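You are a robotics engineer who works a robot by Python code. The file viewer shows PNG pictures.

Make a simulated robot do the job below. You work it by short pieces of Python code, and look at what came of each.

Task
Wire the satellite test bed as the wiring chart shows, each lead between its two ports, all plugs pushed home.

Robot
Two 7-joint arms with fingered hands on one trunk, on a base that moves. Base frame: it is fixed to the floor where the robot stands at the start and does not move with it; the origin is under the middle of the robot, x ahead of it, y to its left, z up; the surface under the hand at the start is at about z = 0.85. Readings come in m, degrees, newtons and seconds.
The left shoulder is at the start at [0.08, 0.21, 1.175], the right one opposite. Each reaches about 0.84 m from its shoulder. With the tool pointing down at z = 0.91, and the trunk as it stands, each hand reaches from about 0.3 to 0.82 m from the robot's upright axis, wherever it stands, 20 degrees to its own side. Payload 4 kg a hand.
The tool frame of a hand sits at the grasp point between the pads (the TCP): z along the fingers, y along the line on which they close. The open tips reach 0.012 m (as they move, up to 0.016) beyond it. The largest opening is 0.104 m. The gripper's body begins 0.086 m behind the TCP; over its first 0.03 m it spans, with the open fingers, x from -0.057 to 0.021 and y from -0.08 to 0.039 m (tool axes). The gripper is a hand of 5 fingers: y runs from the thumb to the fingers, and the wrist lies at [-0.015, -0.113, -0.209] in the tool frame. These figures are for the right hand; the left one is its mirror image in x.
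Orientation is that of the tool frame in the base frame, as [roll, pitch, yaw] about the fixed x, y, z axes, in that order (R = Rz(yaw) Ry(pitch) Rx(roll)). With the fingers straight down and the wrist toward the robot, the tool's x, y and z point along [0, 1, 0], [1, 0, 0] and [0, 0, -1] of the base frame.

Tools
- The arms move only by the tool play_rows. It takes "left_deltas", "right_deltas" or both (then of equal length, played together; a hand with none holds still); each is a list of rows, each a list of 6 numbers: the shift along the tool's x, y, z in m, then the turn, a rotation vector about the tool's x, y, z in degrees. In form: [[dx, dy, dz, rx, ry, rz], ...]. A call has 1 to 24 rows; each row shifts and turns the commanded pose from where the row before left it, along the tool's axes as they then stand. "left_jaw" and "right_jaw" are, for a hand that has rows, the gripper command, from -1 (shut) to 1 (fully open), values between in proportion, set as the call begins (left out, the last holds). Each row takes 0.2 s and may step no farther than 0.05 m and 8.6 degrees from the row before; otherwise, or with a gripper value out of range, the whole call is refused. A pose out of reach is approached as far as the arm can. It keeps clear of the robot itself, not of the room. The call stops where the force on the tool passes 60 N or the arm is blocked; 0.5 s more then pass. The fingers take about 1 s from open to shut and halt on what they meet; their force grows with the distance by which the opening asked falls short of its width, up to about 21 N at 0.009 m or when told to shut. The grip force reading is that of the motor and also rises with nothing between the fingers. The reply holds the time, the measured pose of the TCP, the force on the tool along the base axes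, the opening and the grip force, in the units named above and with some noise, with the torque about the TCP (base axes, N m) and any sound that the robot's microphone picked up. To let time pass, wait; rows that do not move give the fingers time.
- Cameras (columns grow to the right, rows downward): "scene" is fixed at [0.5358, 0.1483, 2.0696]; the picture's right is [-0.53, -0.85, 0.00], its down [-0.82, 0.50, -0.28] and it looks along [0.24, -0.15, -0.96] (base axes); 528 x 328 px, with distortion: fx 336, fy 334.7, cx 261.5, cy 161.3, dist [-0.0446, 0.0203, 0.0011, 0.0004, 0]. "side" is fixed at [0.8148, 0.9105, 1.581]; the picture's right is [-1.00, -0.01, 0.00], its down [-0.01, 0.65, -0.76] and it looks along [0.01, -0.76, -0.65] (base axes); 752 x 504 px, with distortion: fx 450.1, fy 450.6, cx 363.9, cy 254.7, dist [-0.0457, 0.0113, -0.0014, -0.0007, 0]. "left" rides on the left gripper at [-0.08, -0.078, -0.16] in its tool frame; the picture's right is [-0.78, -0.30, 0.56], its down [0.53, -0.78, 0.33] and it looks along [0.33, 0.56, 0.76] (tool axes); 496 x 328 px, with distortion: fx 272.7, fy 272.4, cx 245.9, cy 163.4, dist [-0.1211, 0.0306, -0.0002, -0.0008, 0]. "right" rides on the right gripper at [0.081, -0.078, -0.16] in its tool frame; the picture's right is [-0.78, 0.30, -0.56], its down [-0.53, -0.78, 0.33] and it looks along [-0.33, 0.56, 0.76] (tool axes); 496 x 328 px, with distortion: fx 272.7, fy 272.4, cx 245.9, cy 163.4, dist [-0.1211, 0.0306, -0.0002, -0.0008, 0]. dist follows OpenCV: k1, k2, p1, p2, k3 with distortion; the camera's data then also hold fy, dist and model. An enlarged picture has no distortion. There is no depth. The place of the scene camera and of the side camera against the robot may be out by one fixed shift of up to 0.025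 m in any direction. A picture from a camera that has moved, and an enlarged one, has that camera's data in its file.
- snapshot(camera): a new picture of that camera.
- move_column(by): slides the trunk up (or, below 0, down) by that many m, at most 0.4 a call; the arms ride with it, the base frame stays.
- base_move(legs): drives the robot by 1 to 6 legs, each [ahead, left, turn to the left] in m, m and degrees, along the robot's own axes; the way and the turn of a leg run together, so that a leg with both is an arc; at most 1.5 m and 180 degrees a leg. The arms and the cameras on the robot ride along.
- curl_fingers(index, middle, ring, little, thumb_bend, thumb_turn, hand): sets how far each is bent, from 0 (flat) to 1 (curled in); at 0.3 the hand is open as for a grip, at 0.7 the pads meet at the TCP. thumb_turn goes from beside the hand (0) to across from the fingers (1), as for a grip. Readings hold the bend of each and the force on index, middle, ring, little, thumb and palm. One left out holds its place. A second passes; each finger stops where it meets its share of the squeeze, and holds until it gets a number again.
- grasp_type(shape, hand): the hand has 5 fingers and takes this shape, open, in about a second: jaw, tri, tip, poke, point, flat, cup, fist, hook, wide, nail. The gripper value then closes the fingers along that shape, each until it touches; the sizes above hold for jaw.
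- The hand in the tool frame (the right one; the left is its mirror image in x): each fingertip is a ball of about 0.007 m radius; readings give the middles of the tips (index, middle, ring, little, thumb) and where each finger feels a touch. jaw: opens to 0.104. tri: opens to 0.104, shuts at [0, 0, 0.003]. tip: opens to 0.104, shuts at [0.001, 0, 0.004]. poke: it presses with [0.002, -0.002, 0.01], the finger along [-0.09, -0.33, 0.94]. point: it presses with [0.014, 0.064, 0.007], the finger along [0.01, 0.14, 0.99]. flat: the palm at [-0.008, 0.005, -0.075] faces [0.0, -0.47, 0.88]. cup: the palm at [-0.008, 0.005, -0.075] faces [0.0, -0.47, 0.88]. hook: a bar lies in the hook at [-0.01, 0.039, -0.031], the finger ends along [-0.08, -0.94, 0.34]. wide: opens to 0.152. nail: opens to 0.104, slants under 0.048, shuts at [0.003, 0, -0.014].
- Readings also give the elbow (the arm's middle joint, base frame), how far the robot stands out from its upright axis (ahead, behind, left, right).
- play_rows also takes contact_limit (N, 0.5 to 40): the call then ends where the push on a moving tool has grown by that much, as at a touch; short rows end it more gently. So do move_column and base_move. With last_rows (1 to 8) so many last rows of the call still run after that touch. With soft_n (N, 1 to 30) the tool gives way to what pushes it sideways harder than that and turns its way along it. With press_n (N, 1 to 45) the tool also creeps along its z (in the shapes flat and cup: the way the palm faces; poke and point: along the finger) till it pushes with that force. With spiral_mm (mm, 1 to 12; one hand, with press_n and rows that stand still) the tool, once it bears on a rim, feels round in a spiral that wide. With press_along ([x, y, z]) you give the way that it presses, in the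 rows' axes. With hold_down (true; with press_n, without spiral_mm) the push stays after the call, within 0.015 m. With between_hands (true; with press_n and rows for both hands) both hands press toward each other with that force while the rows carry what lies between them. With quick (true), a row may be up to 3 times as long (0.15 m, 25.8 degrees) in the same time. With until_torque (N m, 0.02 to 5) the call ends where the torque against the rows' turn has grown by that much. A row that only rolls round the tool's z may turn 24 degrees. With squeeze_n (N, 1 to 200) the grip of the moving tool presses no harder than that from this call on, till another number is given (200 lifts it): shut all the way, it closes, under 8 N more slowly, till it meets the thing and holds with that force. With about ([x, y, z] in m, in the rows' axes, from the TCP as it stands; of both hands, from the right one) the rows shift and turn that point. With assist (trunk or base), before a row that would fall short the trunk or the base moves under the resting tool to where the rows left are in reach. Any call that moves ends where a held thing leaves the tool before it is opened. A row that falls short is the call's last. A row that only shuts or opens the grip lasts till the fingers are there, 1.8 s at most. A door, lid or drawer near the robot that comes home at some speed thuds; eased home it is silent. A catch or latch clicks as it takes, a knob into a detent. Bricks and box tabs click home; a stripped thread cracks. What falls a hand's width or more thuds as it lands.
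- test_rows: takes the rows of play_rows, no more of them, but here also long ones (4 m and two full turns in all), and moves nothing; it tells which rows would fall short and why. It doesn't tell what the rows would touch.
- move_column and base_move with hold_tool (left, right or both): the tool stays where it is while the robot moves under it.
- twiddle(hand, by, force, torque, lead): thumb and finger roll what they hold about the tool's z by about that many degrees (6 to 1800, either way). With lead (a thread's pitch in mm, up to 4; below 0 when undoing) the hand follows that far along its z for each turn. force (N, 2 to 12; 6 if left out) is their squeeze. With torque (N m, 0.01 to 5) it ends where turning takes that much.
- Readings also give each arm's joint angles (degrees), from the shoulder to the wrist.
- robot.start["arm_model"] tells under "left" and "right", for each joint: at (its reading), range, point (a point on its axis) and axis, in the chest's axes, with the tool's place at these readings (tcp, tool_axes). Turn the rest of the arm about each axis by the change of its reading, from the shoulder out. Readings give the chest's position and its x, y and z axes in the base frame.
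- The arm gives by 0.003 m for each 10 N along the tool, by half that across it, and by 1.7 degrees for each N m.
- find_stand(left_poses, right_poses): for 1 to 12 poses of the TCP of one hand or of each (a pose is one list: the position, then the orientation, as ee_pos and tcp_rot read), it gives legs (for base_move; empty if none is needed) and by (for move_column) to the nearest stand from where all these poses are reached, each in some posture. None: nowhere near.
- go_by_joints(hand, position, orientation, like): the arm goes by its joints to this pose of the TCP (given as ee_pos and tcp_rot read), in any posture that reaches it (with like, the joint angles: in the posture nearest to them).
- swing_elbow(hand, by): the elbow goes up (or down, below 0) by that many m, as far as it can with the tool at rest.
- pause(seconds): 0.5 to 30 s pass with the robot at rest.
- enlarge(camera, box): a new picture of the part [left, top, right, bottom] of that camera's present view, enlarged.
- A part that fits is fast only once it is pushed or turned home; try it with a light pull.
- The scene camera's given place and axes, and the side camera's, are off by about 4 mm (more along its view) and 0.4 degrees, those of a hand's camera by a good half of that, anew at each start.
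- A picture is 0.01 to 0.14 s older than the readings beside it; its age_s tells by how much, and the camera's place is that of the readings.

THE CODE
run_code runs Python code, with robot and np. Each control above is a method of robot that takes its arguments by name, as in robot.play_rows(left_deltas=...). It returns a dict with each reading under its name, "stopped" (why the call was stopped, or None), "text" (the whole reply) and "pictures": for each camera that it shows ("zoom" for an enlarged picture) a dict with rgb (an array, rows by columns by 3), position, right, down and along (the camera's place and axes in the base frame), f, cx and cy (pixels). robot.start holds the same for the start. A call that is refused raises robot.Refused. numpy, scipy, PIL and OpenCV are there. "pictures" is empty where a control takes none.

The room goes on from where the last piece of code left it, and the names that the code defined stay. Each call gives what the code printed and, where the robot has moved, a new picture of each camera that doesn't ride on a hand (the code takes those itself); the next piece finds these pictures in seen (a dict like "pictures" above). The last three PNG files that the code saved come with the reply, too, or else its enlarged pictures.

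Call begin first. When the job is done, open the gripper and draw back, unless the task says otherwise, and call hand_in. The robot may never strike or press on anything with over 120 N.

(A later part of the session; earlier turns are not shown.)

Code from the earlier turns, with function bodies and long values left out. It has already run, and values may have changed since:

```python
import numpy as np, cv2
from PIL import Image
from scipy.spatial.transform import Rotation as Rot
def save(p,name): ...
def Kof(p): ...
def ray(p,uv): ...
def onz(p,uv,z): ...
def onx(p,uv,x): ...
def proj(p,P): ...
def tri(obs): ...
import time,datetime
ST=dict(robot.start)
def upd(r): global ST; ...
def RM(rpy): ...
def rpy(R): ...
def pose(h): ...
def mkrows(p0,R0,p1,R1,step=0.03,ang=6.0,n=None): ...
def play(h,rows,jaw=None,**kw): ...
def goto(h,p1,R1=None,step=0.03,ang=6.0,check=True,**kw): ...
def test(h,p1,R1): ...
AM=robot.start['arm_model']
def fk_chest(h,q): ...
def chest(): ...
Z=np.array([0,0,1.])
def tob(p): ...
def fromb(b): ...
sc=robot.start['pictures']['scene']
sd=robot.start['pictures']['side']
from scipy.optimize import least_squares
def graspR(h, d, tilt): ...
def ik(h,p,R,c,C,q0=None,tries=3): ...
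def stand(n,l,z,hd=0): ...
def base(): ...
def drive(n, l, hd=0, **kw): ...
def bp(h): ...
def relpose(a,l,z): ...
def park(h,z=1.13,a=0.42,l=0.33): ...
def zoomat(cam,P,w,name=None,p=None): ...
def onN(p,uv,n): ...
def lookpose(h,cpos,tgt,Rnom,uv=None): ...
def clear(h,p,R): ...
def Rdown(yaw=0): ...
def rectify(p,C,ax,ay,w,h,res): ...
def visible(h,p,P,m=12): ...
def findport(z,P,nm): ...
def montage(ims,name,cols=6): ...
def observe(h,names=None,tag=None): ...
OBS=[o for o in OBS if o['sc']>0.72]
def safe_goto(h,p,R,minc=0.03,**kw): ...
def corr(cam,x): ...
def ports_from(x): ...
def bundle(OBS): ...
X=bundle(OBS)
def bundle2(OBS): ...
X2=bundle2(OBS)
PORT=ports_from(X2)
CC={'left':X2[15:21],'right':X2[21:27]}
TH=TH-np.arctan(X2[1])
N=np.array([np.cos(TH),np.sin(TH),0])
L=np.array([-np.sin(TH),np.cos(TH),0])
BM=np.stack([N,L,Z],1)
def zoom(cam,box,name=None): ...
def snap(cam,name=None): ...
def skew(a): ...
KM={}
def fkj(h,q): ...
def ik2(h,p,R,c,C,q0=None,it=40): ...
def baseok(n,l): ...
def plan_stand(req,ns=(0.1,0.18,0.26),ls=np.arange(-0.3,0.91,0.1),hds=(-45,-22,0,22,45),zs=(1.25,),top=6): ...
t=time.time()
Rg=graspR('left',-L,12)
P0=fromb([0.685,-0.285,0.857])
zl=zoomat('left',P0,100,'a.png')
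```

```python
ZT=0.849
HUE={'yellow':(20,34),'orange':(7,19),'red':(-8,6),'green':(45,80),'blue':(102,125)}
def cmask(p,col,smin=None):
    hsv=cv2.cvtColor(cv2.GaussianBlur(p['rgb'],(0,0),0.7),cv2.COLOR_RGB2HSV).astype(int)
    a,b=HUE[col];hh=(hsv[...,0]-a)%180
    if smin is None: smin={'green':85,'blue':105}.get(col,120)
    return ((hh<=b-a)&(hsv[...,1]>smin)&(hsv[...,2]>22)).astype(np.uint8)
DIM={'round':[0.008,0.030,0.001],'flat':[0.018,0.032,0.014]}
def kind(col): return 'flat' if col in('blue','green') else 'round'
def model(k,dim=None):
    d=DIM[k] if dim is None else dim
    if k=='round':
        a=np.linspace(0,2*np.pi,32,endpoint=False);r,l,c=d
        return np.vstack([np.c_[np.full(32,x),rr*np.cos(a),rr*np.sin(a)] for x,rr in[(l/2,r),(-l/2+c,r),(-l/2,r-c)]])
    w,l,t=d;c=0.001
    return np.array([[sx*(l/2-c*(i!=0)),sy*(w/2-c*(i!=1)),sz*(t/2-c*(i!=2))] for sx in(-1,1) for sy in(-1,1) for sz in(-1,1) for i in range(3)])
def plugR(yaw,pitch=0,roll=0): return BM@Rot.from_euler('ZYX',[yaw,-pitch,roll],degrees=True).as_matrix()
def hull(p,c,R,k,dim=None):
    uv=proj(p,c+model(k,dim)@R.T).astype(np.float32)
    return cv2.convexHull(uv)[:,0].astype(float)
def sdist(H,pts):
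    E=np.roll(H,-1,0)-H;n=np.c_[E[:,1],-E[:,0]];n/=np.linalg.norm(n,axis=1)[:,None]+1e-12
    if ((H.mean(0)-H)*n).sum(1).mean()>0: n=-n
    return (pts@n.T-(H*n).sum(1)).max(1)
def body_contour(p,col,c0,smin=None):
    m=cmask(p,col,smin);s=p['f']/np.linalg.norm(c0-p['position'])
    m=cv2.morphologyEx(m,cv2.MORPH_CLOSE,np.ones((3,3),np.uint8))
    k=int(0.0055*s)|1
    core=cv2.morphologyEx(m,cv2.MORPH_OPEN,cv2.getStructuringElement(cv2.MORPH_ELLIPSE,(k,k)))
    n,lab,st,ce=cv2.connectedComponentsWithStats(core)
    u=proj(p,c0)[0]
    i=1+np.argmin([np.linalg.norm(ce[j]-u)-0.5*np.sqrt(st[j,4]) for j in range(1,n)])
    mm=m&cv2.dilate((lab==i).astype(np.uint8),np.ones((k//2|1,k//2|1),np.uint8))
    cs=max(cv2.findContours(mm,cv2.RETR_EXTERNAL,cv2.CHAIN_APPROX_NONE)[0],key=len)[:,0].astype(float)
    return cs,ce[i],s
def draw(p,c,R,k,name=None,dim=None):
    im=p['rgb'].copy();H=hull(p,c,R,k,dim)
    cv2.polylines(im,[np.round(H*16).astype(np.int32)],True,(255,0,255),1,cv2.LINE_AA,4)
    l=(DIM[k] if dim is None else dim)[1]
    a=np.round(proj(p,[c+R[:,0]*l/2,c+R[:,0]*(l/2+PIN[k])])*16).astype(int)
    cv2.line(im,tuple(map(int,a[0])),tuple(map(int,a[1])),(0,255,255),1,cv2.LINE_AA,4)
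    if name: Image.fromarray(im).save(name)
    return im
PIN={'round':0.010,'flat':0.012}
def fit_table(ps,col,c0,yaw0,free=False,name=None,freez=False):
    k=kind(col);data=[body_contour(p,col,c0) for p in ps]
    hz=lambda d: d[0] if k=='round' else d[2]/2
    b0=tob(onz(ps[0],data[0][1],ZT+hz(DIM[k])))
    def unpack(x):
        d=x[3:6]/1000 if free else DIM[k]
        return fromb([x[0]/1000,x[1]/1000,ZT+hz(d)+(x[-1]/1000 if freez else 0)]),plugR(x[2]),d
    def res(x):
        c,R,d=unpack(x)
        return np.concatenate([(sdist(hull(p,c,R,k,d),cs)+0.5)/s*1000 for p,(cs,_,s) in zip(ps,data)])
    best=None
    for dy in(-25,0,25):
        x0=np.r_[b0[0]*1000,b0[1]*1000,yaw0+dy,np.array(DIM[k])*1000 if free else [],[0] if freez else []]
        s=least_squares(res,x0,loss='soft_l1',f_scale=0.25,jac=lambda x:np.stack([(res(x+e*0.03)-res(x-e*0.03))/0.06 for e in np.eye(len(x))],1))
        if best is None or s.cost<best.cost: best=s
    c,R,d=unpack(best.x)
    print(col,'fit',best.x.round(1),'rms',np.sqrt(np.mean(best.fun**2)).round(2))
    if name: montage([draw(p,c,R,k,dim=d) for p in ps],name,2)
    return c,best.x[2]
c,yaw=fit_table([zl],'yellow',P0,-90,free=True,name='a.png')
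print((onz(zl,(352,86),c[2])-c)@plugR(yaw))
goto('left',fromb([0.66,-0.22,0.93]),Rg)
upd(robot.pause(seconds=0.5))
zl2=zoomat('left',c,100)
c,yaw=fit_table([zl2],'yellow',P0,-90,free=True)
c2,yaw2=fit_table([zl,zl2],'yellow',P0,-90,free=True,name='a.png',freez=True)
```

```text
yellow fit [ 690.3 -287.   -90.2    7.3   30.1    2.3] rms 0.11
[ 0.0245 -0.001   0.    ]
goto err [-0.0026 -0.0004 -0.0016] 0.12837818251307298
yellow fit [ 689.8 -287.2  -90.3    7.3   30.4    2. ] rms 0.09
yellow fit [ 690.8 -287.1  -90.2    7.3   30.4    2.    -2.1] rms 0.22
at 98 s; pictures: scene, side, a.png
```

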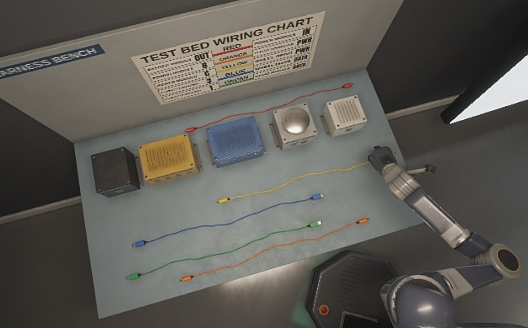

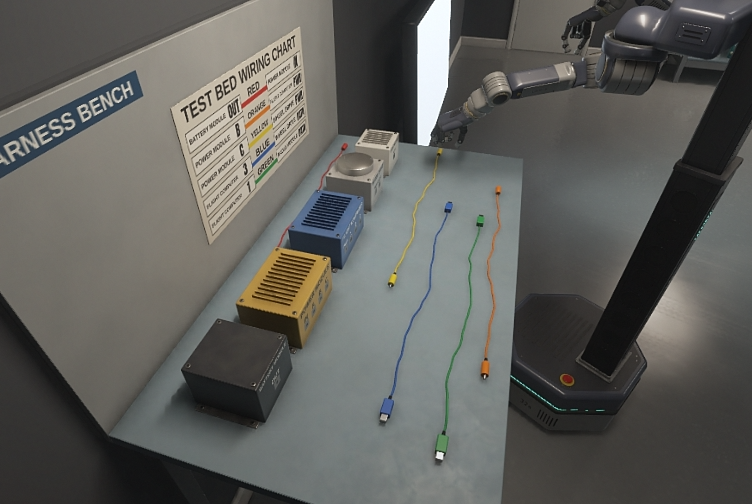

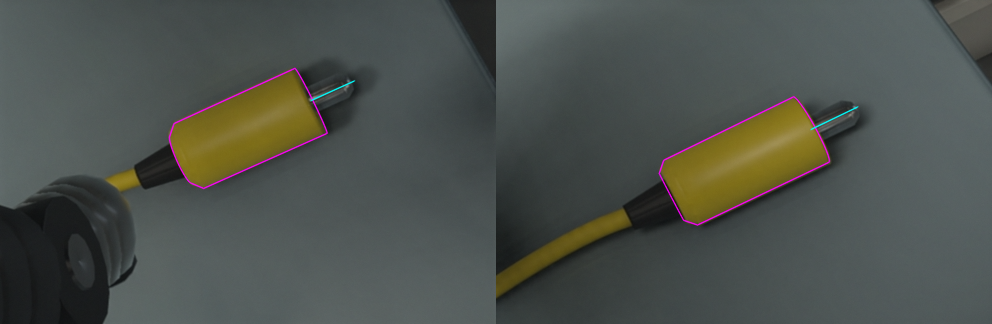

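```python
DIM['round']=[0.0072,0.030,0.002];PIN['round']=0.0098
def fine(h,p,R,tol=0.0005,n=4,**kw):
    for i in range(n):
        p0,R0=pose(h)
        if np.linalg.norm(p0-p)<tol and Rot.from_matrix(R0.T@R).magnitude()<0.006: break
        r=play(h,mkrows(p0,R0,p,R,0.01,3)+[[0]*6],**kw)
        if r['stopped']: break
    p0,R0=pose(h);return tob(p0-p)*1000
def tips(h):
    p,R=pose(h);return np.array([tob(p+R@np.array(t)) for t in ST[h+'_fingertips']])
def stat(h):
    print(h,'tcp',bp(h),'F',tob(ST.get(h+'_force')).round(1),'open',ST[h+'_opening'],'grip',ST[h+'_finger_force'],ST[h+'_finger forces'],'q',np.round(ST[h+'_joint angles']))
def shift(h,d,step=0.01,**kw):
    p,R=pose(h);return play(h,mkrows(p,R,p+fromb(d),R,step),**kw)
h='left';c=fromb([0.690,-0.2871,0.856]);yaw=-90.2
d=plugR(yaw)[:,0];Rg=graspR(h,d,10)
g=c-0.002*d
play(h,[[0]*6],jaw=-0.42)
goto(h,[g[0],g[1],0.90],Rg)
print(fine(h,np.array([g[0],g[1],0.882]),Rg))
stat(h);print(tips(h))
z=zoomat(h,c,100);c,yaw=fit_table([z],'yellow',c,-90,name='a.png')
```

```text
goto err [ 0.0004 -0.0039  0.0018] 0.35700931132717645
[ 1.6212  1.6433 -0.2   ]
left tcp [ 0.6916 -0.2835  0.8818] F [ 0.3 -0.1  0.1] open 0.03 grip 0.0 [0.0, 0.1, 0.0, 0.1, 0.1, 0.0] q [-53.  70. 105.  86. -50. -40. -17.]
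[[ 0.7141 -0.2926  0.8799]
 [ 0.7134 -0.2756  0.8766]
 [ 0.6847 -0.2486  0.9308]
 [ 0.6837 -0.2372  0.9367]
 [ 0.6686 -0.2835  0.8789]]
yellow fit [ 691.  -287.4  -90.8] rms 0.38
at 103 s; pictures: scene, side, a.png
```

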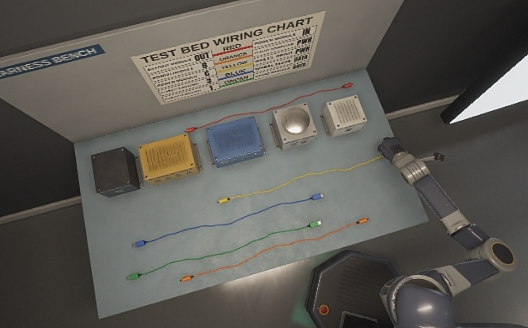

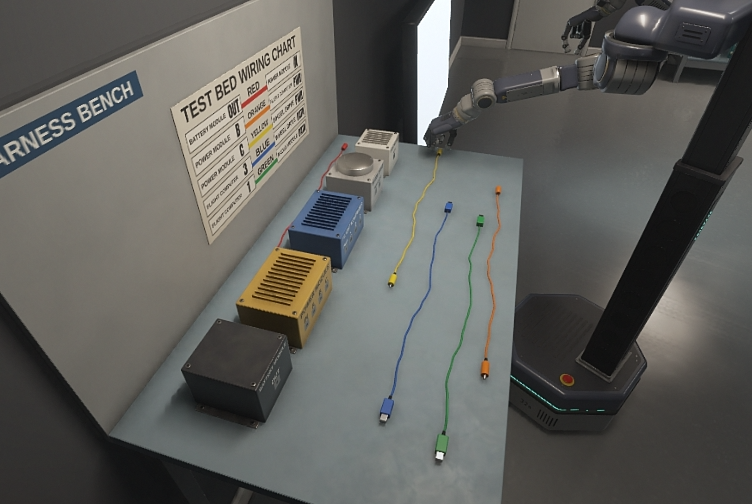

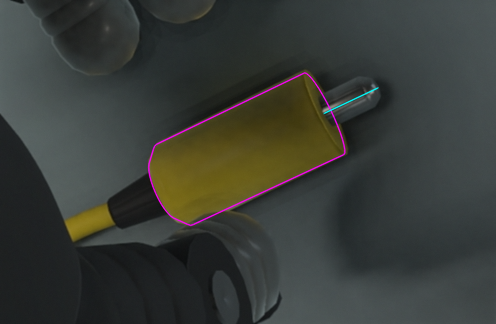

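```python
b0=bp(h)
for dd in [[0,0,0],[0,0,0],[-.001,0,0],[-.001,0,0],[-.001,0,0],[.001,0,0],[.001,0,0],[0,-.001,0],[0,-.001,0],[0,-.001,0],[0,.001,0],[0,.001,0],[0,0,.001],[0,0,.001],[0,0,-.001],[0,0,-.001]]:
    r=shift(h,dd);print(np.array(dd)*1000,((bp(h)-b0)*1000).round(1),ST['left_tcp_rot'],ST['clock'])
upd(robot.pause(seconds=1));print(((bp(h)-b0)*1000).round(1))
```

```text
[0 0 0] [0.1 0.1 0. ] [179.8, 9.9, 74.0] 103.0
[0 0 0] [-0.1  0.2 -0.1] [179.8, 9.9, 74.0] 103.3
[-1.  0.  0.] [-1.7  0.5 -0.9] [179.8, 9.9, 74.0] 103.8
[-1.  0.  0.] [-2.1 -1.1  0.9] [179.8, 9.9, 74.0] 104.3
[-1.  0.  0.] [-3.6 -1.9 -0.3] [179.8, 9.9, 74.0] 104.8
[1. 0. 0.] [-3.2 -2.3  0.2] [179.8, 9.9, 74.0] 105.3
[1. 0. 0.] [-0.5 -1.7  0.3] [179.8, 9.9, 73.9] 106.0
[ 0. -1.  0.] [-1.6 -2.5  0. ] [179.8, 9.9, 74.0] 106.4
[ 0. -1.  0.] [-0.9 -2.   0.6] [179.8, 9.9, 74.0] 107.1
[ 0. -1.  0.] [-1.6 -4.9  1.6] [179.8, 9.9, 74.0] 107.5
[0. 1. 0.] [-2.9 -2.5  1.9] [179.8, 10.0, 74.0] 108.1
[0. 1. 0.] [-2.  -2.2 -0.2] [179.8, 9.9, 74.0] 108.5
[0. 0. 1.] [-1.4 -2.4  0.2] [179.8, 9.9, 74.0] 108.9
[0. 0. 1.] [-1.9 -3.4  2.7] [179.8, 9.9, 74.0] 109.5
[ 0.  0. -1.] [-0.9 -1.7  1.2] [179.8, 9.9, 74.0] 110.3
[ 0.  0. -1.] [-1.  -3.2  0.6] [179.8, 9.9, 74.0] 110.8
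[-1.  -3.2  0.6]
at 112 s; pictures: scene, side
```

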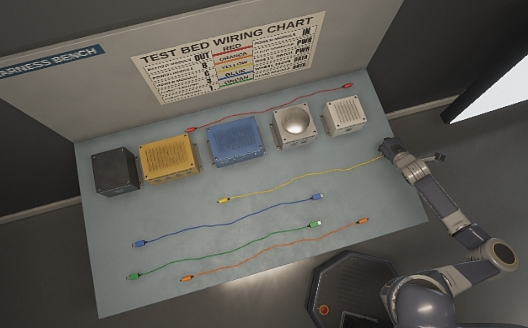

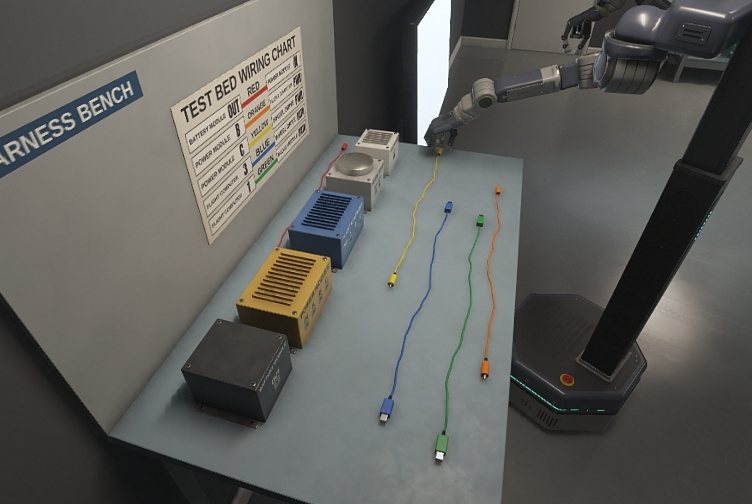

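```python
import io,contextlib
cum=np.zeros(3);b0=bp(h);cam0=None;rows=[]
for dd in [[0,0,0],[.001,0,0],[.001,0,0],[-.001,0,0],[-.001,0,0],[0,.001,0],[0,.001,0],[0,-.001,0],[0,-.001,0]]:
    shift(h,dd);play(h,[[0]*6]);cum+=dd
    z=zoomat(h,c,100)
    if cam0 is None: cam0=z['position']
    with contextlib.redirect_stdout(io.StringIO()): cc,yy=fit_table([z],'yellow',c,-90)
    rel=tob(z['position']-cc)
    if not rows: rel0=rel
    rows.append(1)
    print((cum*1000),'read',((bp(h)-b0)*1000).round(1),'cam',(tob(z['position']-cam0)*1000).round(1),'true(vis)',((rel-rel0)*1000).round(1),(tob(cc)*1000).round(1))
```

```text
[0. 0. 0.] read [0. 0. 0.] cam [0. 0. 0.] true(vis) [0. 0. 0.] [ 692.1 -286.4  856.2]
[1. 0. 0.] read [-0.4  0.7 -0.4] cam [-0.4  0.4  0.3] true(vis) [0.6 0.3 0.3] [ 691.1 -286.3  856.2]
[2. 0. 0.] read [ 1.1  0.8 -0.1] cam [ 0.9 -0.2  0. ] true(vis) [1.3 0.  0. ] [ 691.7 -286.5  856.2]
[1. 0. 0.] read [-0.7  0.9 -1.7] cam [ 0.3 -0.4 -1.8] true(vis) [ 0.3  0.5 -1.8] [ 692.2 -287.3  856.2]
[0. 0. 0.] read [-1.6  1.9 -0.6] cam [-1.1  1.  -0.5] true(vis) [-0.5  0.7 -0.5] [ 691.5 -286.   856.2]
[0. 1. 0.] read [-0.6  2.  -0.8] cam [-2.   2.5  0.9] true(vis) [-0.5  1.7  0.9] [ 690.7 -285.6  856.2]
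[0. 2. 0.] read [-0.6  2.  -0.8] cam [-2.   2.5  0.9] true(vis) [-0.5  1.7  0.9] [ 690.7 -285.6  856.2]
[0. 1. 0.] read [-0.6  2.  -0.8] cam [-2.   2.5  0.9] true(vis) [-0.5  1.7  0.9] [ 690.7 -285.6  856.2]
[0. 0. 0.] read [-2.1  0.3 -0.4] cam [-1.6  0.7 -0.8] true(vis) [-0.8  0.2 -0.8] [ 691.3 -285.9  856.2]
at 119 s; pictures: scene, side, 243_zoom.png, 247_zoom.png, 251_zoom.png
```

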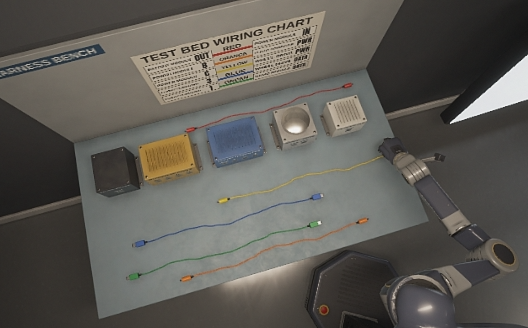

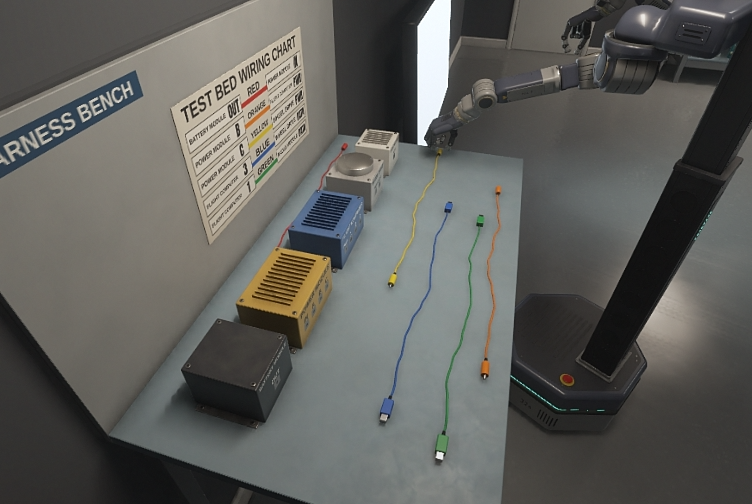

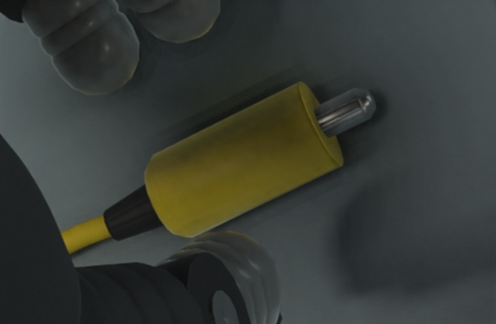

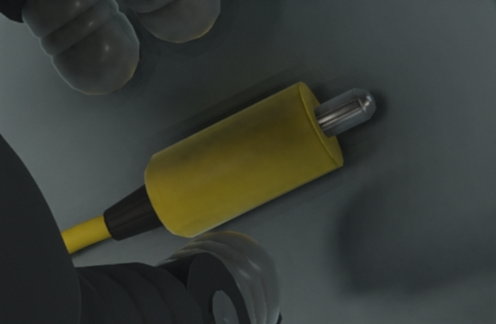

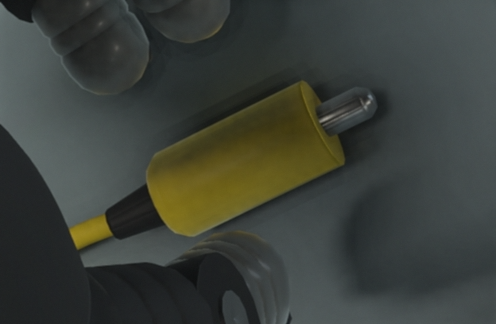

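```python
CMD={'left':None,'right':None}
def upd(r):
    ST.update({k:v for k,v in r.items() if k!='pictures'});return r
def cpose(h):
    p,R=pose(h)
    if CMD[h] is None or np.linalg.norm(CMD[h][0]-p)>0.004 or Rot.from_matrix(CMD[h][1].T@R).magnitude()>0.015: CMD[h]=(p,R)
    return CMD[h]
def play(h,rows,jaw=None,**kw):
    p,R=cpose(h);p=p.copy();mv=0
    for w in rows:
        p=p+R@np.array(w[:3]);R=R@Rot.from_rotvec(w[3:],degrees=True).as_matrix();mv+=np.linalg.norm(w[:3])+np.linalg.norm(w[3:])*0.003
    a={h+'_deltas':[[float(x) for x in w] for w in rows]}
    if jaw is not None: a[h+'_jaw']=float(jaw)
    r=upd(robot.play_rows(**a,**kw))
    pm,Rm=pose(h)
    if r['stopped'] or 'press_n' in kw or 'soft_n' in kw: CMD[h]=(pm,Rm)
    else:
        k=0 if mv==0 else (0.3 if mv<0.05 else 0.5)
        CMD[h]=(p+k*(pm-p),R@Rot.from_rotvec(0.5*Rot.from_matrix(R.T@Rm).as_rotvec()).as_matrix())
    if r['stopped']: print('STOPPED:',r['stopped'])
    for ln in r['text'].split('\n'):
        if 'sound' in ln or 'heard' in ln or 'click' in ln: print('  >>',ln)
    return r
def goto(h,p1,R1=None,step=0.03,ang=6.0,**kw):
    p0,R0=cpose(h)
    if R1 is None: R1=R0
    p1=np.array(p1,float);rows=mkrows(p0,R0,p1,R1,step,ang)
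    for i in range(0,len(rows),24):
        r=play(h,rows[i:i+24],**kw)
        if r['stopped']: return r
    p,R=pose(h)
    e=np.linalg.norm(p-p1);ea=np.degrees(Rot.from_matrix(R.T@R1).magnitude())
    if e>0.005 or ea>1.5: print('goto err',tob(p-p1),ea)
    return r
def shift(h,d,step=0.01,**kw):
    p,R=cpose(h);return play(h,mkrows(p,R,p+fromb(d),R,step),**kw)
c=fromb([0.6913,-0.2865,0.856]);g=c-0.002*d
goto(h,[g[0],g[1],0.872],Rg);stat(h)
r=goto(h,[g[0],g[1],0.856],Rg,step=0.002,contact_limit=2.5)
print(r['text']);print(tips(h))
z=zoomat(h,c,100,'a.png')
```

```text
left tcp [ 0.6923 -0.2829  0.8717] F [ 0.2 -0.9 -0.9] open 0.03 grip 0.0 [0.0, 0.0, 0.1, 0.1, 0.1, 0.0] q [-52.  69. 106.  85. -49. -39. -18.]
STOPPED: stopped in row 7 (left hand): the force on the tool changed by as much as was asked; the commanded pose now lies on the row's line, as far along as the tool got
clock: 122.0
left_ee_pos: [0.5868, -0.4656, 0.863]
left_tcp_rot: [-179.9, 10.3, 73.6]
left_force: [0.8, 0.0, 1.1]
left_ft_torque: [0.0, 0.0, -0.04]
left_opening: 0.0301
left_finger_force: 0.0
left_shape: tri
left_bend: [0.59, 0.59, 0.95, 0.96, 0.59, 1.0]
left_finger forces: [0.1, 0.9, 0.0, 0.0, 0.0, 0.1]
left_fingertips: [[-0.0087, 0.0225, 0.0035], [0.0086, 0.0218, 0.0038], [0.0258, -0.0067, -0.0543], [0.036, -0.0077, -0.0621], [0.0005, -0.023, 0.0028]]
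left_touch: [-, [0.0126, 0.0203, 0.0122], -, -, -]
left_joint angles: [-51.9, 68.1, 106.4, 83.7, -47.5, -38.3, -17.7]
left_elbow: [0.2039, -0.3601, 1.1532]
right_ee_pos: [0.1432, -0.6718, 1.1317]
right_tcp_rot: [-179.9, -0.4, 43.2]
right_force: [-0.7, 1.0, 0.6]
right_ft_torque: [-0.01, 0.0, -0.01]
right_opening: 0.016
right_finger_force: 0.0
right_shape: tri
right_bend: [0.64, 0.64, 0.95, 0.96, 0.64, 1.0]
right_finger forces: [0.0, 0.0, 0.0, 0.0, 0.1, 0.0]
right_fingertips: [[0.0087, 0.0149, 0.0033], [-0.0085, 0.0154, 0.0052], [-0.0252, -0.0071, -0.0548], [-0.0357, -0.0085, -0.0625], [-0.0002, -0.0161, 0.0026]]
right_joint angles: [76.4, 82.2, -63.2, 121.8, 72.4, -89.0, 39.8]
right_elbow: [-0.2155, -0.6117, 1.2088]
left joints allow a turn about the tool's z of: [150.0, -10.0]
trunk travel left (down, up): [-0.634, 0.206]
robot x, y, heading: [0.0573, -0.1734, -46.6]
stands out: [0.628, 0.27, 0.299, 0.576]
chest position: [0.0582, -0.1734, 1.2575]
chest axes: [[0.6886, -0.7251, -0.0023], [0.7251, 0.6886, 0.0014], [0.0006, -0.0026, 1.0]]
stopped in row 7 (left hand): the force on the tool changed by as much as was asked; the commanded pose now lies on the row's line, as far along as the tool got
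[[ 0.715  -0.2947  0.8611]
 [ 0.7144 -0.2777  0.8577]
 [ 0.6862 -0.2502  0.9118]
 [ 0.6853 -0.2388  0.9177]
 [ 0.6696 -0.2852  0.8602]]
at 122 s; pictures: scene, side, a.png
```

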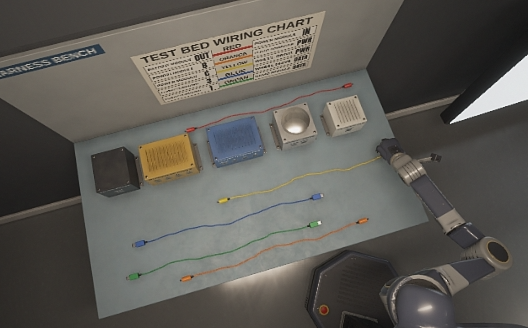

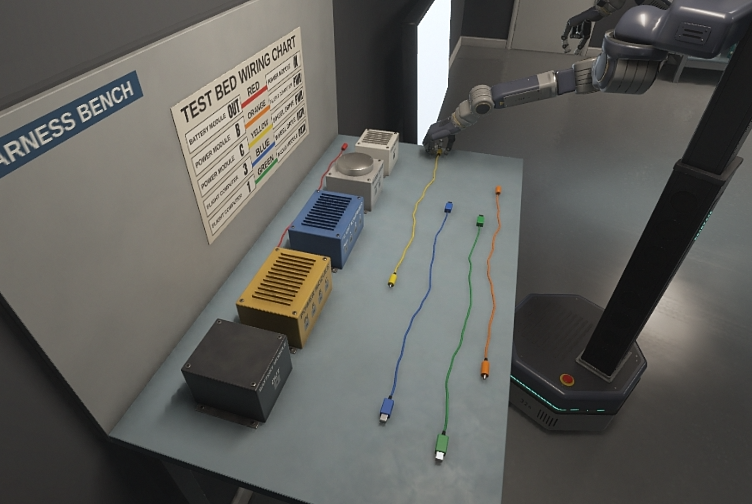

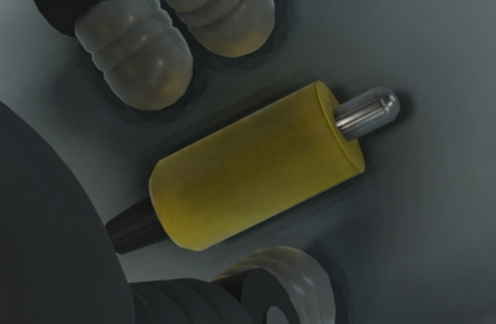

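```python
r=play(h,[[0]*6],jaw=-1,squeeze_n=15)
r=play(h,[[0]*6]*3)
stat(h);print(r.get('left_touch'),r['left_fingertips']);print(tips(h))
z=zoomat(h,c,100,'a.png')
shift(h,[0,0,0.03],step=0.005)
r=play(h,[[0]*6]*3)
stat(h);print(r.get('left_touch'),r['left_fingertips'])
z2=zoomat(h,c+[0,0,0.03],100,'b.png')
```

```text
left tcp [ 0.6923 -0.2855  0.8634] F [ 0.4 -0.8  1.6] open 0.0085 grip 15.1 [5.8, 8.8, 0.0, 0.0, 13.7, 0.0] q [-52.  68. 106.  84. -48. -38. -18.]
[[-0.0083, 0.0069, 0.0062], [0.0095, 0.0072, 0.0051], None, None, [0.0002, -0.0064, 0.004]] [[-0.0078, 0.012, 0.0039], [0.0094, 0.0116, 0.0046], [0.0237, -0.007, -0.063], [0.0358, -0.0077, -0.0691], [-0.0001, -0.0115, 0.0029]]
[[ 0.7043 -0.294   0.8609]
 [ 0.704  -0.2772  0.8572]
 [ 0.6857 -0.2509  0.9212]
 [ 0.6851 -0.2379  0.925 ]
 [ 0.6808 -0.2861  0.8606]]
left tcp [ 0.6912 -0.2855  0.8943] F [-0.7 -0.6 -0.4] open 0.0082 grip 14.6 [5.4, 8.2, 0.1, 0.1, 13.8, 0.0] q [-53.  71. 104.  87. -50. -42. -17.]
[[-0.0084, 0.0067, 0.0061], [0.0099, 0.0061, 0.0048], None, None, [0.0009, -0.0068, 0.0025]] [[-0.0077, 0.0109, 0.0042], [0.0094, 0.0116, 0.0046], [0.0245, -0.0037, -0.0658], [0.0364, -0.0062, -0.0695], [-0.0001, -0.0115, 0.0029]]
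at 127 s; pictures: scene, side, a.png, b.png
```

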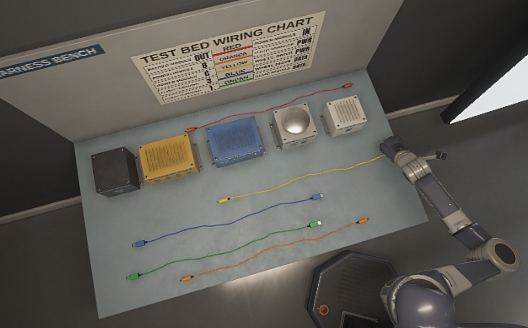

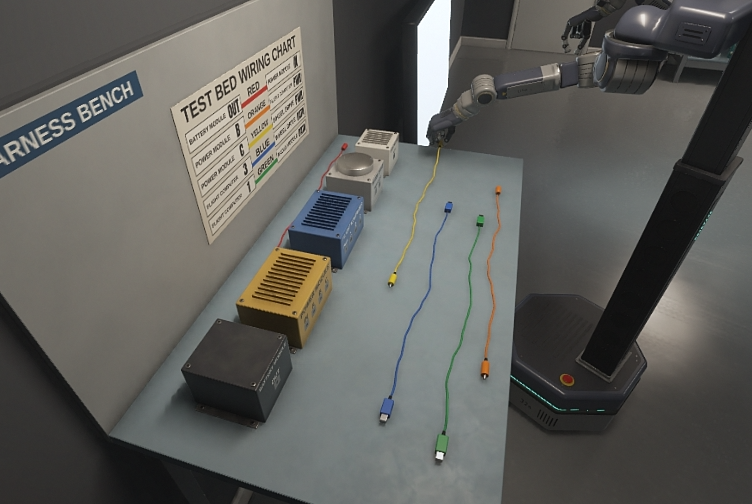

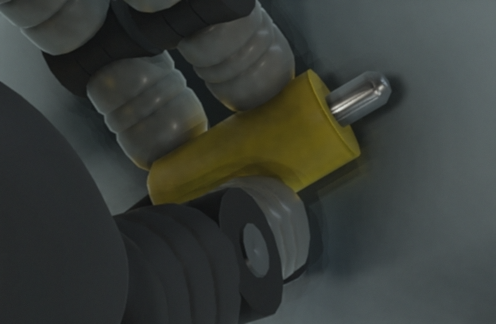

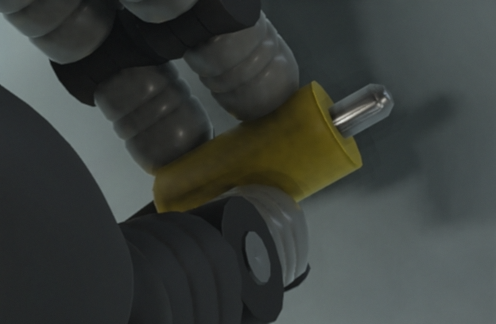

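```python
Ri=graspR(h,N,10)
shift(h,[0,0.02,0.04])
p1=fromb([0.73,0.056,0.92])
print(test(h,p1,Ri))
if safe_goto(h,p1,Ri,minc=0.02,step=0.02,ang=5): 
    play(h,[[0]*6]*2);stat(h)
    zoomat(h,pose(h)[0],100,'a.png')
```

```text
every row is in reach
left fingertips at the last pose, as now bent (base frame): [[0.728, -0.139, 0.92], [0.711, -0.134, 0.916], [0.681, -0.141, 0.982], [0.668, -0.14, 0.984], [0.714, -0.159, 0.919]]
left tcp [0.7298 0.055  0.9212] F [0.2 0.1 0.9] open 0.0093 grip 15.1 [5.0, 8.1, 0.0, 0.0, 13.8, 0.1] q [ -20.   71.   97.   83. -103.  -55.   71.]
at 133 s; pictures: scene, side, a.png
```

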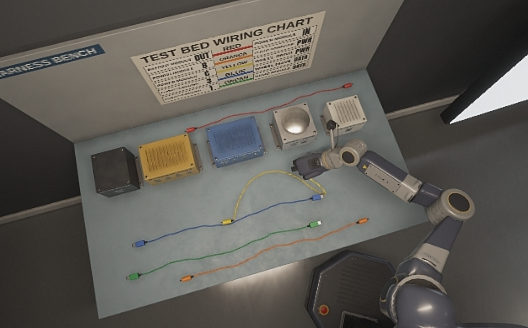

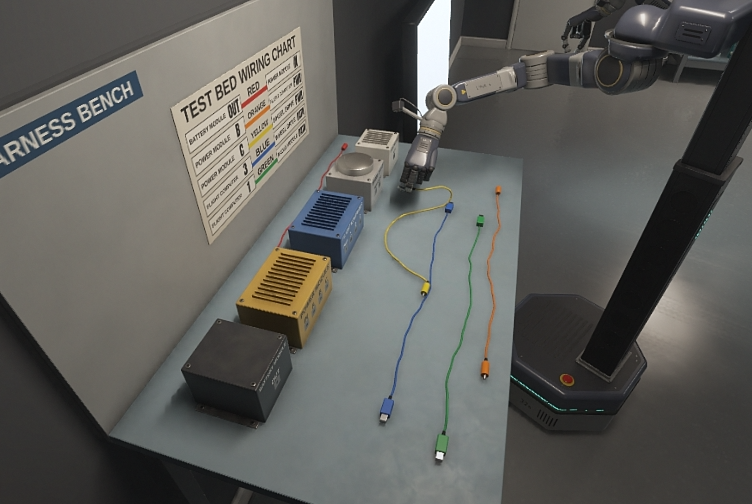

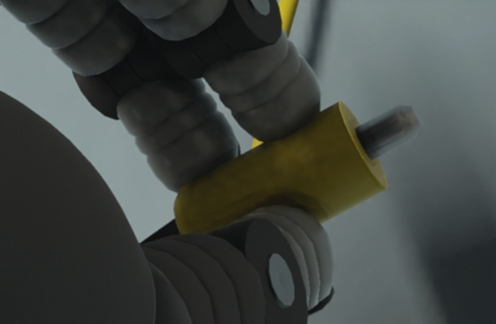

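```python
def mark(p,pts,name=None,col=(255,0,255)):
    im=p['rgb'].copy()
    for P in np.atleast_2d(pts):
        u,v=proj(p,P)[0]
        if abs(u)<3000 and abs(v)<3000: cv2.drawMarker(im,(int(round(u)),int(round(v))),col,0,9,1)
    if name: Image.fromarray(im).save(name)
    return im
PP=np.array(list(PORT.values()))
s1=zoomat('side',(PORT['WP']+PORT['F3'])/2+[0,0,0.01],170);mark(s1,PP,'a.png')
s2=zoomat('side',(PORT['OUT']+PORT['C'])/2,200);mark(s2,PP,'b.png')
s3=zoomat('scene',(PORT['WP']+PORT['F3'])/2,130);mark(s3,PP,'c.png')
```

```text
at 133 s; pictures: a.png, b.png, c.png
```

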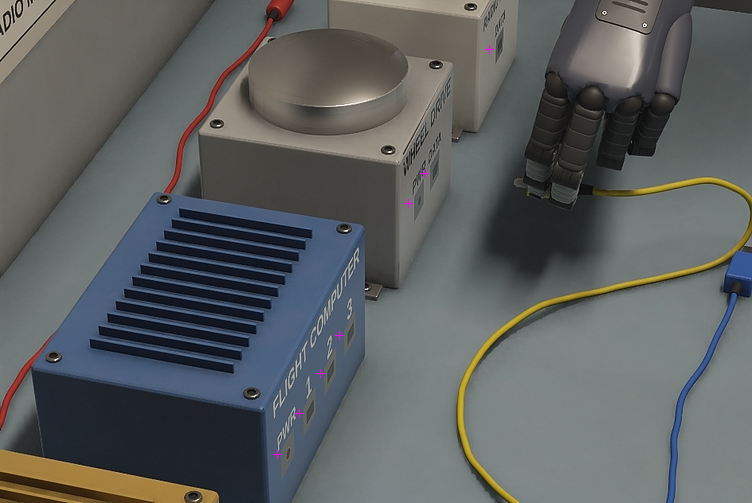

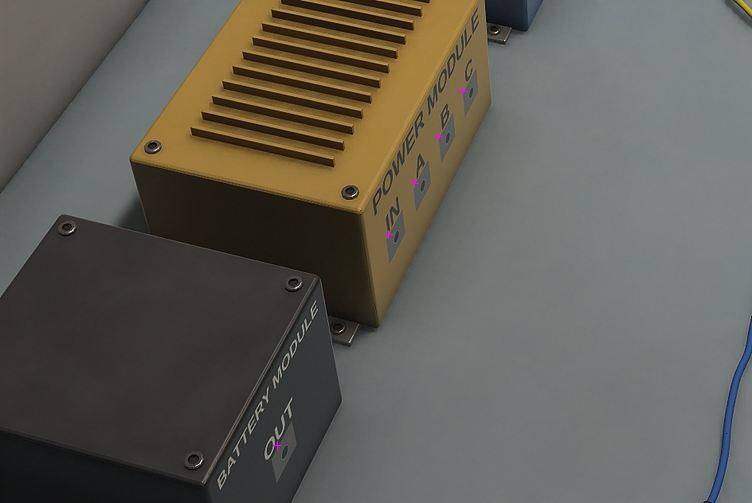

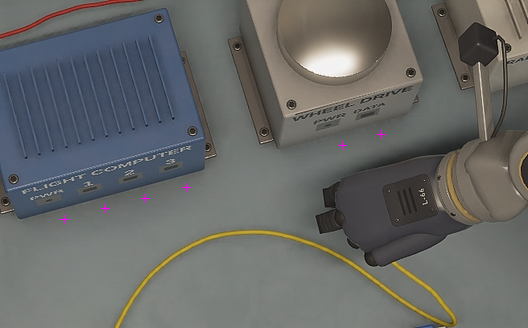

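```python
def calib(obs,x0=None):
    def res(x):
        out=[]
        for p,nm,uv in obs:
            c=corr(p,x);out+=list((proj(c,PORT[nm])[0]-uv)/c['f']*np.linalg.norm(PORT[nm]-c['position'])*1000/0.4)
        return np.r_[out,x/np.array([.015]*3+[.007]*3)]
    s=least_squares(res,np.zeros(6),x_scale=0.001);print(s.x,(s.fun[:-6]*0.4).round(1));return s.x
so=[(s1,'RD',(499.5,46)),(s1,'WD',(435,172)),(s1,'WP',(419,202)),(s1,'F3',(350,333)),(s1,'F2',(331,372)),(s1,'F1',(310,412)),(s1,'FP',(288,454)),(s2,'C',(471,93)),(s2,'B',(447,138)),(s2,'A',(422,186)),(s2,'IN',(396,237)),(s2,'OUT',(284,452))]
xs=calib(so)
xc=calib([(s3,'FP',(49,199)),(s3,'F1',(90,188)),(s3,'F2',(131,178)),(s3,'F3',(171,167.5)),(s3,'WP',(328,125)),(s3,'WD',(368,114.5))])
CC['side']=xs;CC['scene']=xc
ims=[];o2={'side':[],'scene':[]}
for cam,w in[('side',125),('scene',88)]:
    p=snap(cam)
    for nm in PORT:
        z=zoomat(cam,PORT[nm],w,p=p);Q,im,scv=findport(z,PORT[nm],nm);ims.append(im)
        if Q is not None and scv>0.5: o2[cam].append((z,nm,proj(z,Q)[0]))
montage(ims,'a.png')
```

```text
[-0.0067  0.004   0.0147  0.0039  0.0002 -0.0006] [ 0.1  0.4 -0.  -0.7  0.2 -0.5  0.1  0.7 -0.3  0.1 -0.1  0.1 -0.   0.1
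 -0.2 -0.1  0.1 -0.   0.2 -0.  -0.1 -0.1  0.1  0. ]
[ 0.0108  0.0134  0.0054 -0.0037  0.0018 -0.0026] [ 0.1  0.3  0.   0.4 -0.3 -0.3  0.2 -0.6  0.2  0.1 -0.2  0.1]
at 133 s; pictures: a.png
```

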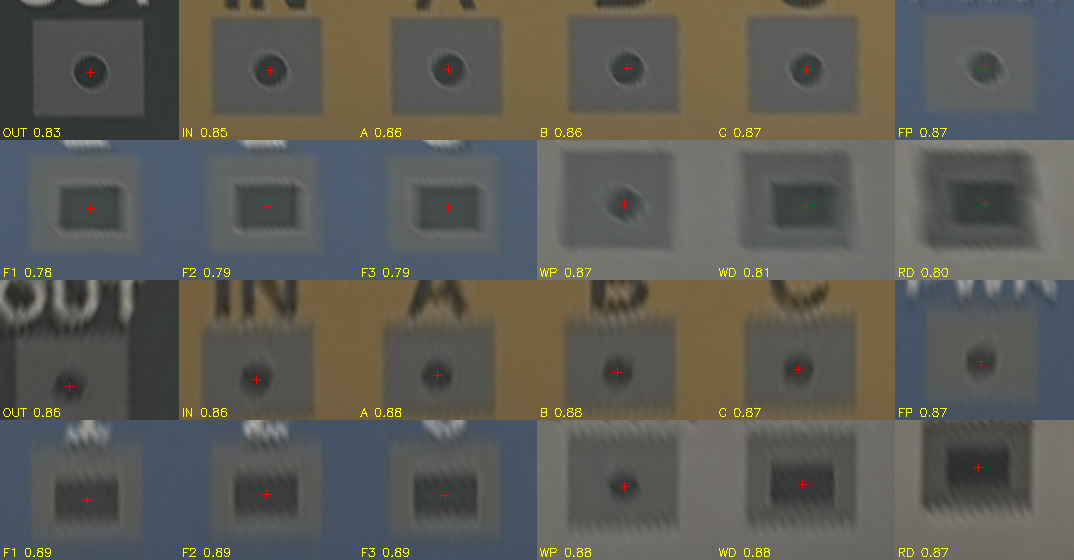

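```python
for cam in o2: CC[cam]=CC[cam]+calib(o2[cam])
def up(p,box,k):
    # crop and upscale a picture, keeping camera data
    l,t,r,b=[int(v) for v in box];H,W=p['rgb'].shape[:2];l=max(l,0);t=max(t,0);r=min(r,W);b=min(b,H)
    q=dict(p);q['rgb']=cv2.resize(p['rgb'][t:b,l:r],None,fx=k,fy=k,interpolation=cv2.INTER_CUBIC)
    q['f']=p['f']*k;q['fy']=p.get('fy',p['f'])*k;q['cx']=(p['cx']-l+0.5)*k-0.5;q['cy']=(p['cy']-t+0.5)*k-0.5
    return q
def close_view(cam,P,wm=0.09,out=720,gain=1.0):
    p=snap(cam);dist=np.linalg.norm(P-p['position']);W=p['rgb'].shape[1]
    w=max(W/6,wm*p['f']/dist);z=zoomat(cam,P,min(w,W),p=p)
    u,v=proj(z,P)[0];s=z['f']/((P-z['position'])@z['along']);a=wm*s/2
    q=up(z,[u-a,v-a*0.7,u+a,v+a*0.7],max(1,int(round(out/(2*a)))))
    if gain!=1: q['rgb']=np.clip(q['rgb']*gain,0,255).astype(np.uint8)
    return q
Pt=pose(h)[0]+0.008*N-0.006*Z
vs=close_view('side',Pt,gain=1.5);save(vs,'a.png')
vo=zoomat(h,Pt,83,'b.png')
```

```text
[ 0.0003 -0.0014 -0.0001 -0.0017 -0.0003  0.0005] [ 0.  -0.1 -0.1  0.1 -0.   0.1  0.   0.1 -0.  -0.1  0.   0.  -0.1 -0.
  0.1 -0.  -0.  -0.1  0.1 -0.1  0.  -0.  -0.1  0.1]
[-0.0011 -0.0002  0.0023  0.0001  0.0011  0.0038] [ 0.1 -0.  -0.1 -0.1 -0.  -0.  -0.   0.1 -0.1  0.1 -0.1  0.  -0.1 -0.
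  0.   0.1 -0.  -0.   0.1 -0.2  0.2 -0.2 -0.1  0.2]
at 133 s; pictures: a.png, b.png
```

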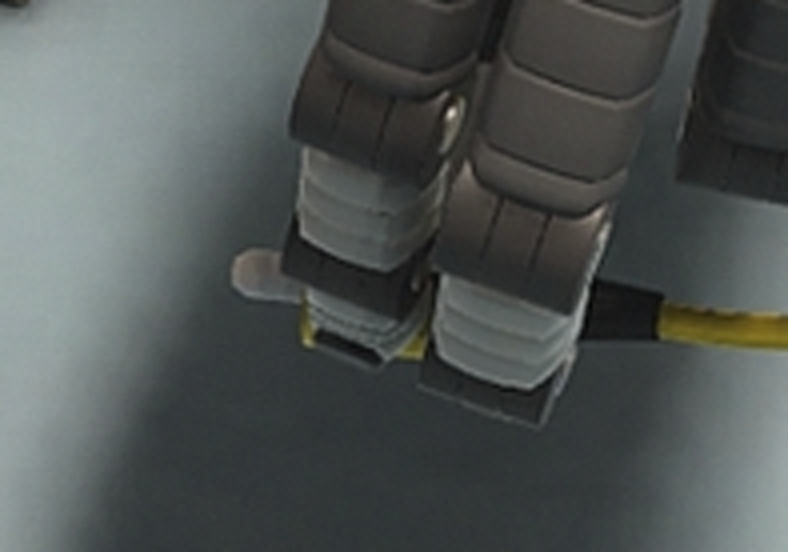

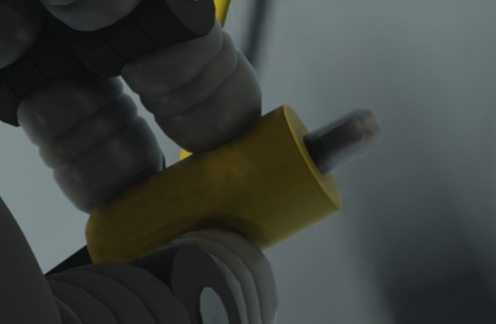

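```python
def all_contour(p,col,c0,smin=None):
    m=cmask(p,col,smin);s=p['f']/np.linalg.norm(c0-p['position'])
    m=cv2.morphologyEx(m,cv2.MORPH_CLOSE,np.ones((3,3),np.uint8))
    cs=[c[:,0] for c in cv2.findContours(m,cv2.RETR_EXTERNAL,cv2.CHAIN_APPROX_NONE)[0] if len(c)>30]
    cs=np.vstack(cs).astype(float);H,W=m.shape
    cs=cs[(cs[:,0]>1)&(cs[:,1]>1)&(cs[:,0]<W-2)&(cs[:,1]<H-2)]
    return cs[np.linalg.norm(cs-proj(p,c0)[0],axis=1)<0.024*s][::2],s
def fit_hand(col,c0,ang0,sil,pts=(),line=(),name=None,sig=(0.002,4,4,3),show=None):
    # ang0: yaw,pitch,roll in bench frame. pts: (pic, point in plug frame, uv); line: (pic,uv) on the axis
    k=kind(col);data=[all_contour(p,col,c0) for p in sil]
    def unpack(x): return c0+fromb(x[:3])/1000,plugR(*(np.array(ang0)+x[3:6]))
    def res(x,fs):
        c,R=unpack(x);out=[]
        for p,(cs,s) in zip(sil,data):
            e=(sdist(hull(p,c,R,k),cs)+0.5)/s*1000
            out.append(np.sign(e)*np.sqrt(np.log1p((e/fs)**2))*fs/0.15*0.35)
        for p,q,uv in pts:
            P=c+R@np.array(q);out.append((proj(p,P)[0]-uv)/p['f']*np.linalg.norm(P-p['position'])*1000/0.25)
        for p,uv in line:
            o,v=ray(p,uv);n=np.cross(v,R[:,0]);out.append([(c-o)@n/np.linalg.norm(n)*1000/0.25])
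        out.append(x/np.array([sig[0]*1000]*3+list(sig[1:])))
        return np.concatenate(out)
    x=np.zeros(6)
    for fs in(1.0,0.4,0.15):
        f=lambda x:res(x,fs)
        x=least_squares(f,x,jac=lambda x:np.stack([(f(x+e*0.03)-f(x-e*0.03))/0.06 for e in np.eye(6)],1)).x
    c,R=unpack(x);tip=c+R[:,0]*(DIM[k][1]/2+PIN[k])
    print('dx',x.round(1),'ypr',(np.array(ang0)+x[3:]).round(1),'tip',tob(tip))
    if name:
        ps=list(sil)+[p for p in (show or [])]
        montage([draw(p,c,R,k) for p in ps],name,2)
    return c,R
p,R=pose(h)
c0=p+0.002*N-0.007*Z
c,Rp=fit_hand('yellow',c0,(0,0,0),[vo],pts=[(vs,(0.0222,0,0),(254,274))],line=[(vs,(660,318))],name='a.png',show=[vs])
c_,Rp_=fit_hand('yellow',c0,(0,0,0),[vo])
print(rpy(BM.T@R),rpy(BM.T@Ri))
```

```text
dx [ 0.5 -2.5 -1.7  3.9 -0.9 -1.5] ypr [ 3.9 -0.9 -1.5] tip [0.7571 0.0541 0.9121]
dx [-3.  -1.1 -5.2  5.3 -6.5 -1.3] ypr [ 5.3 -6.5 -1.3] tip [0.7533 0.0562 0.9062]
[179.8     10.2    179.8376] [-180.   10. -180.]
at 133 s; pictures: a.png
```

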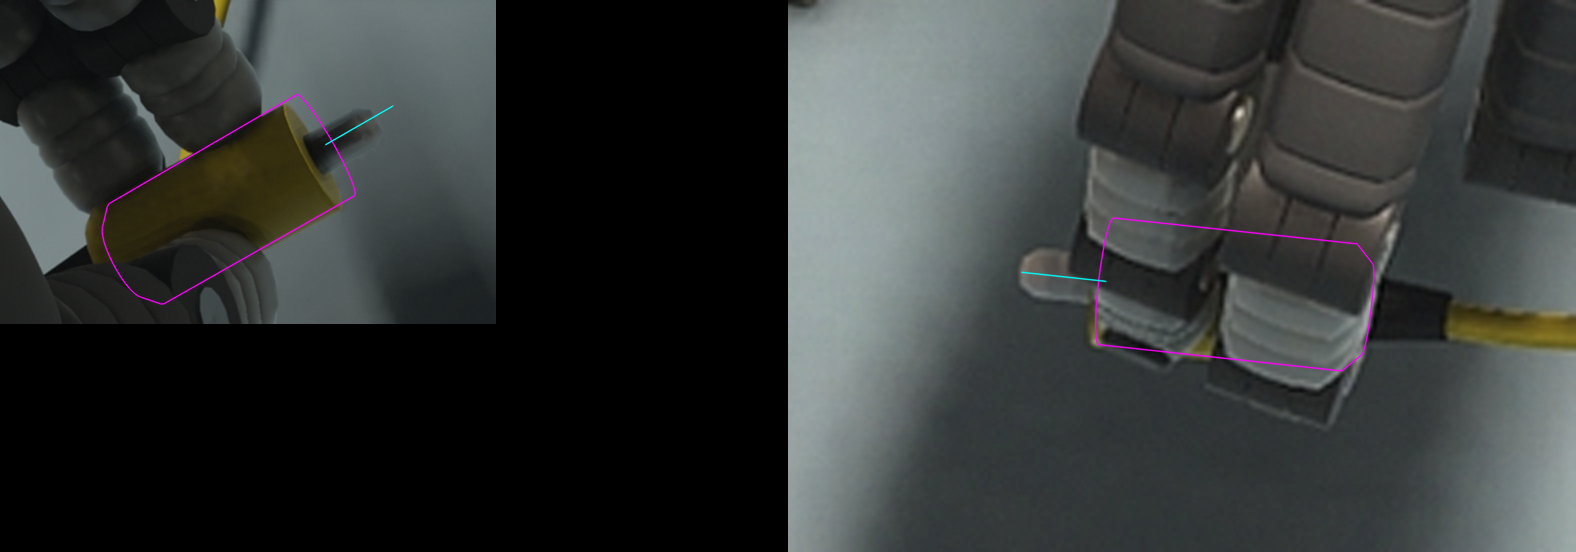

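```python
p=snap(h,'a.png')
ims=[]
for nm in ['WP','WD','F3','RD']:
    if visible(h,p,PORT[nm]):
        z=zoomat(h,PORT[nm],100,p=p);ims.append(mark(z,PP))
montage(ims,'b.png',2)
ims=observe('right',['RD','WD','WP'],tag=20)
```

```text
at 133 s; pictures: a.png, b.png
```

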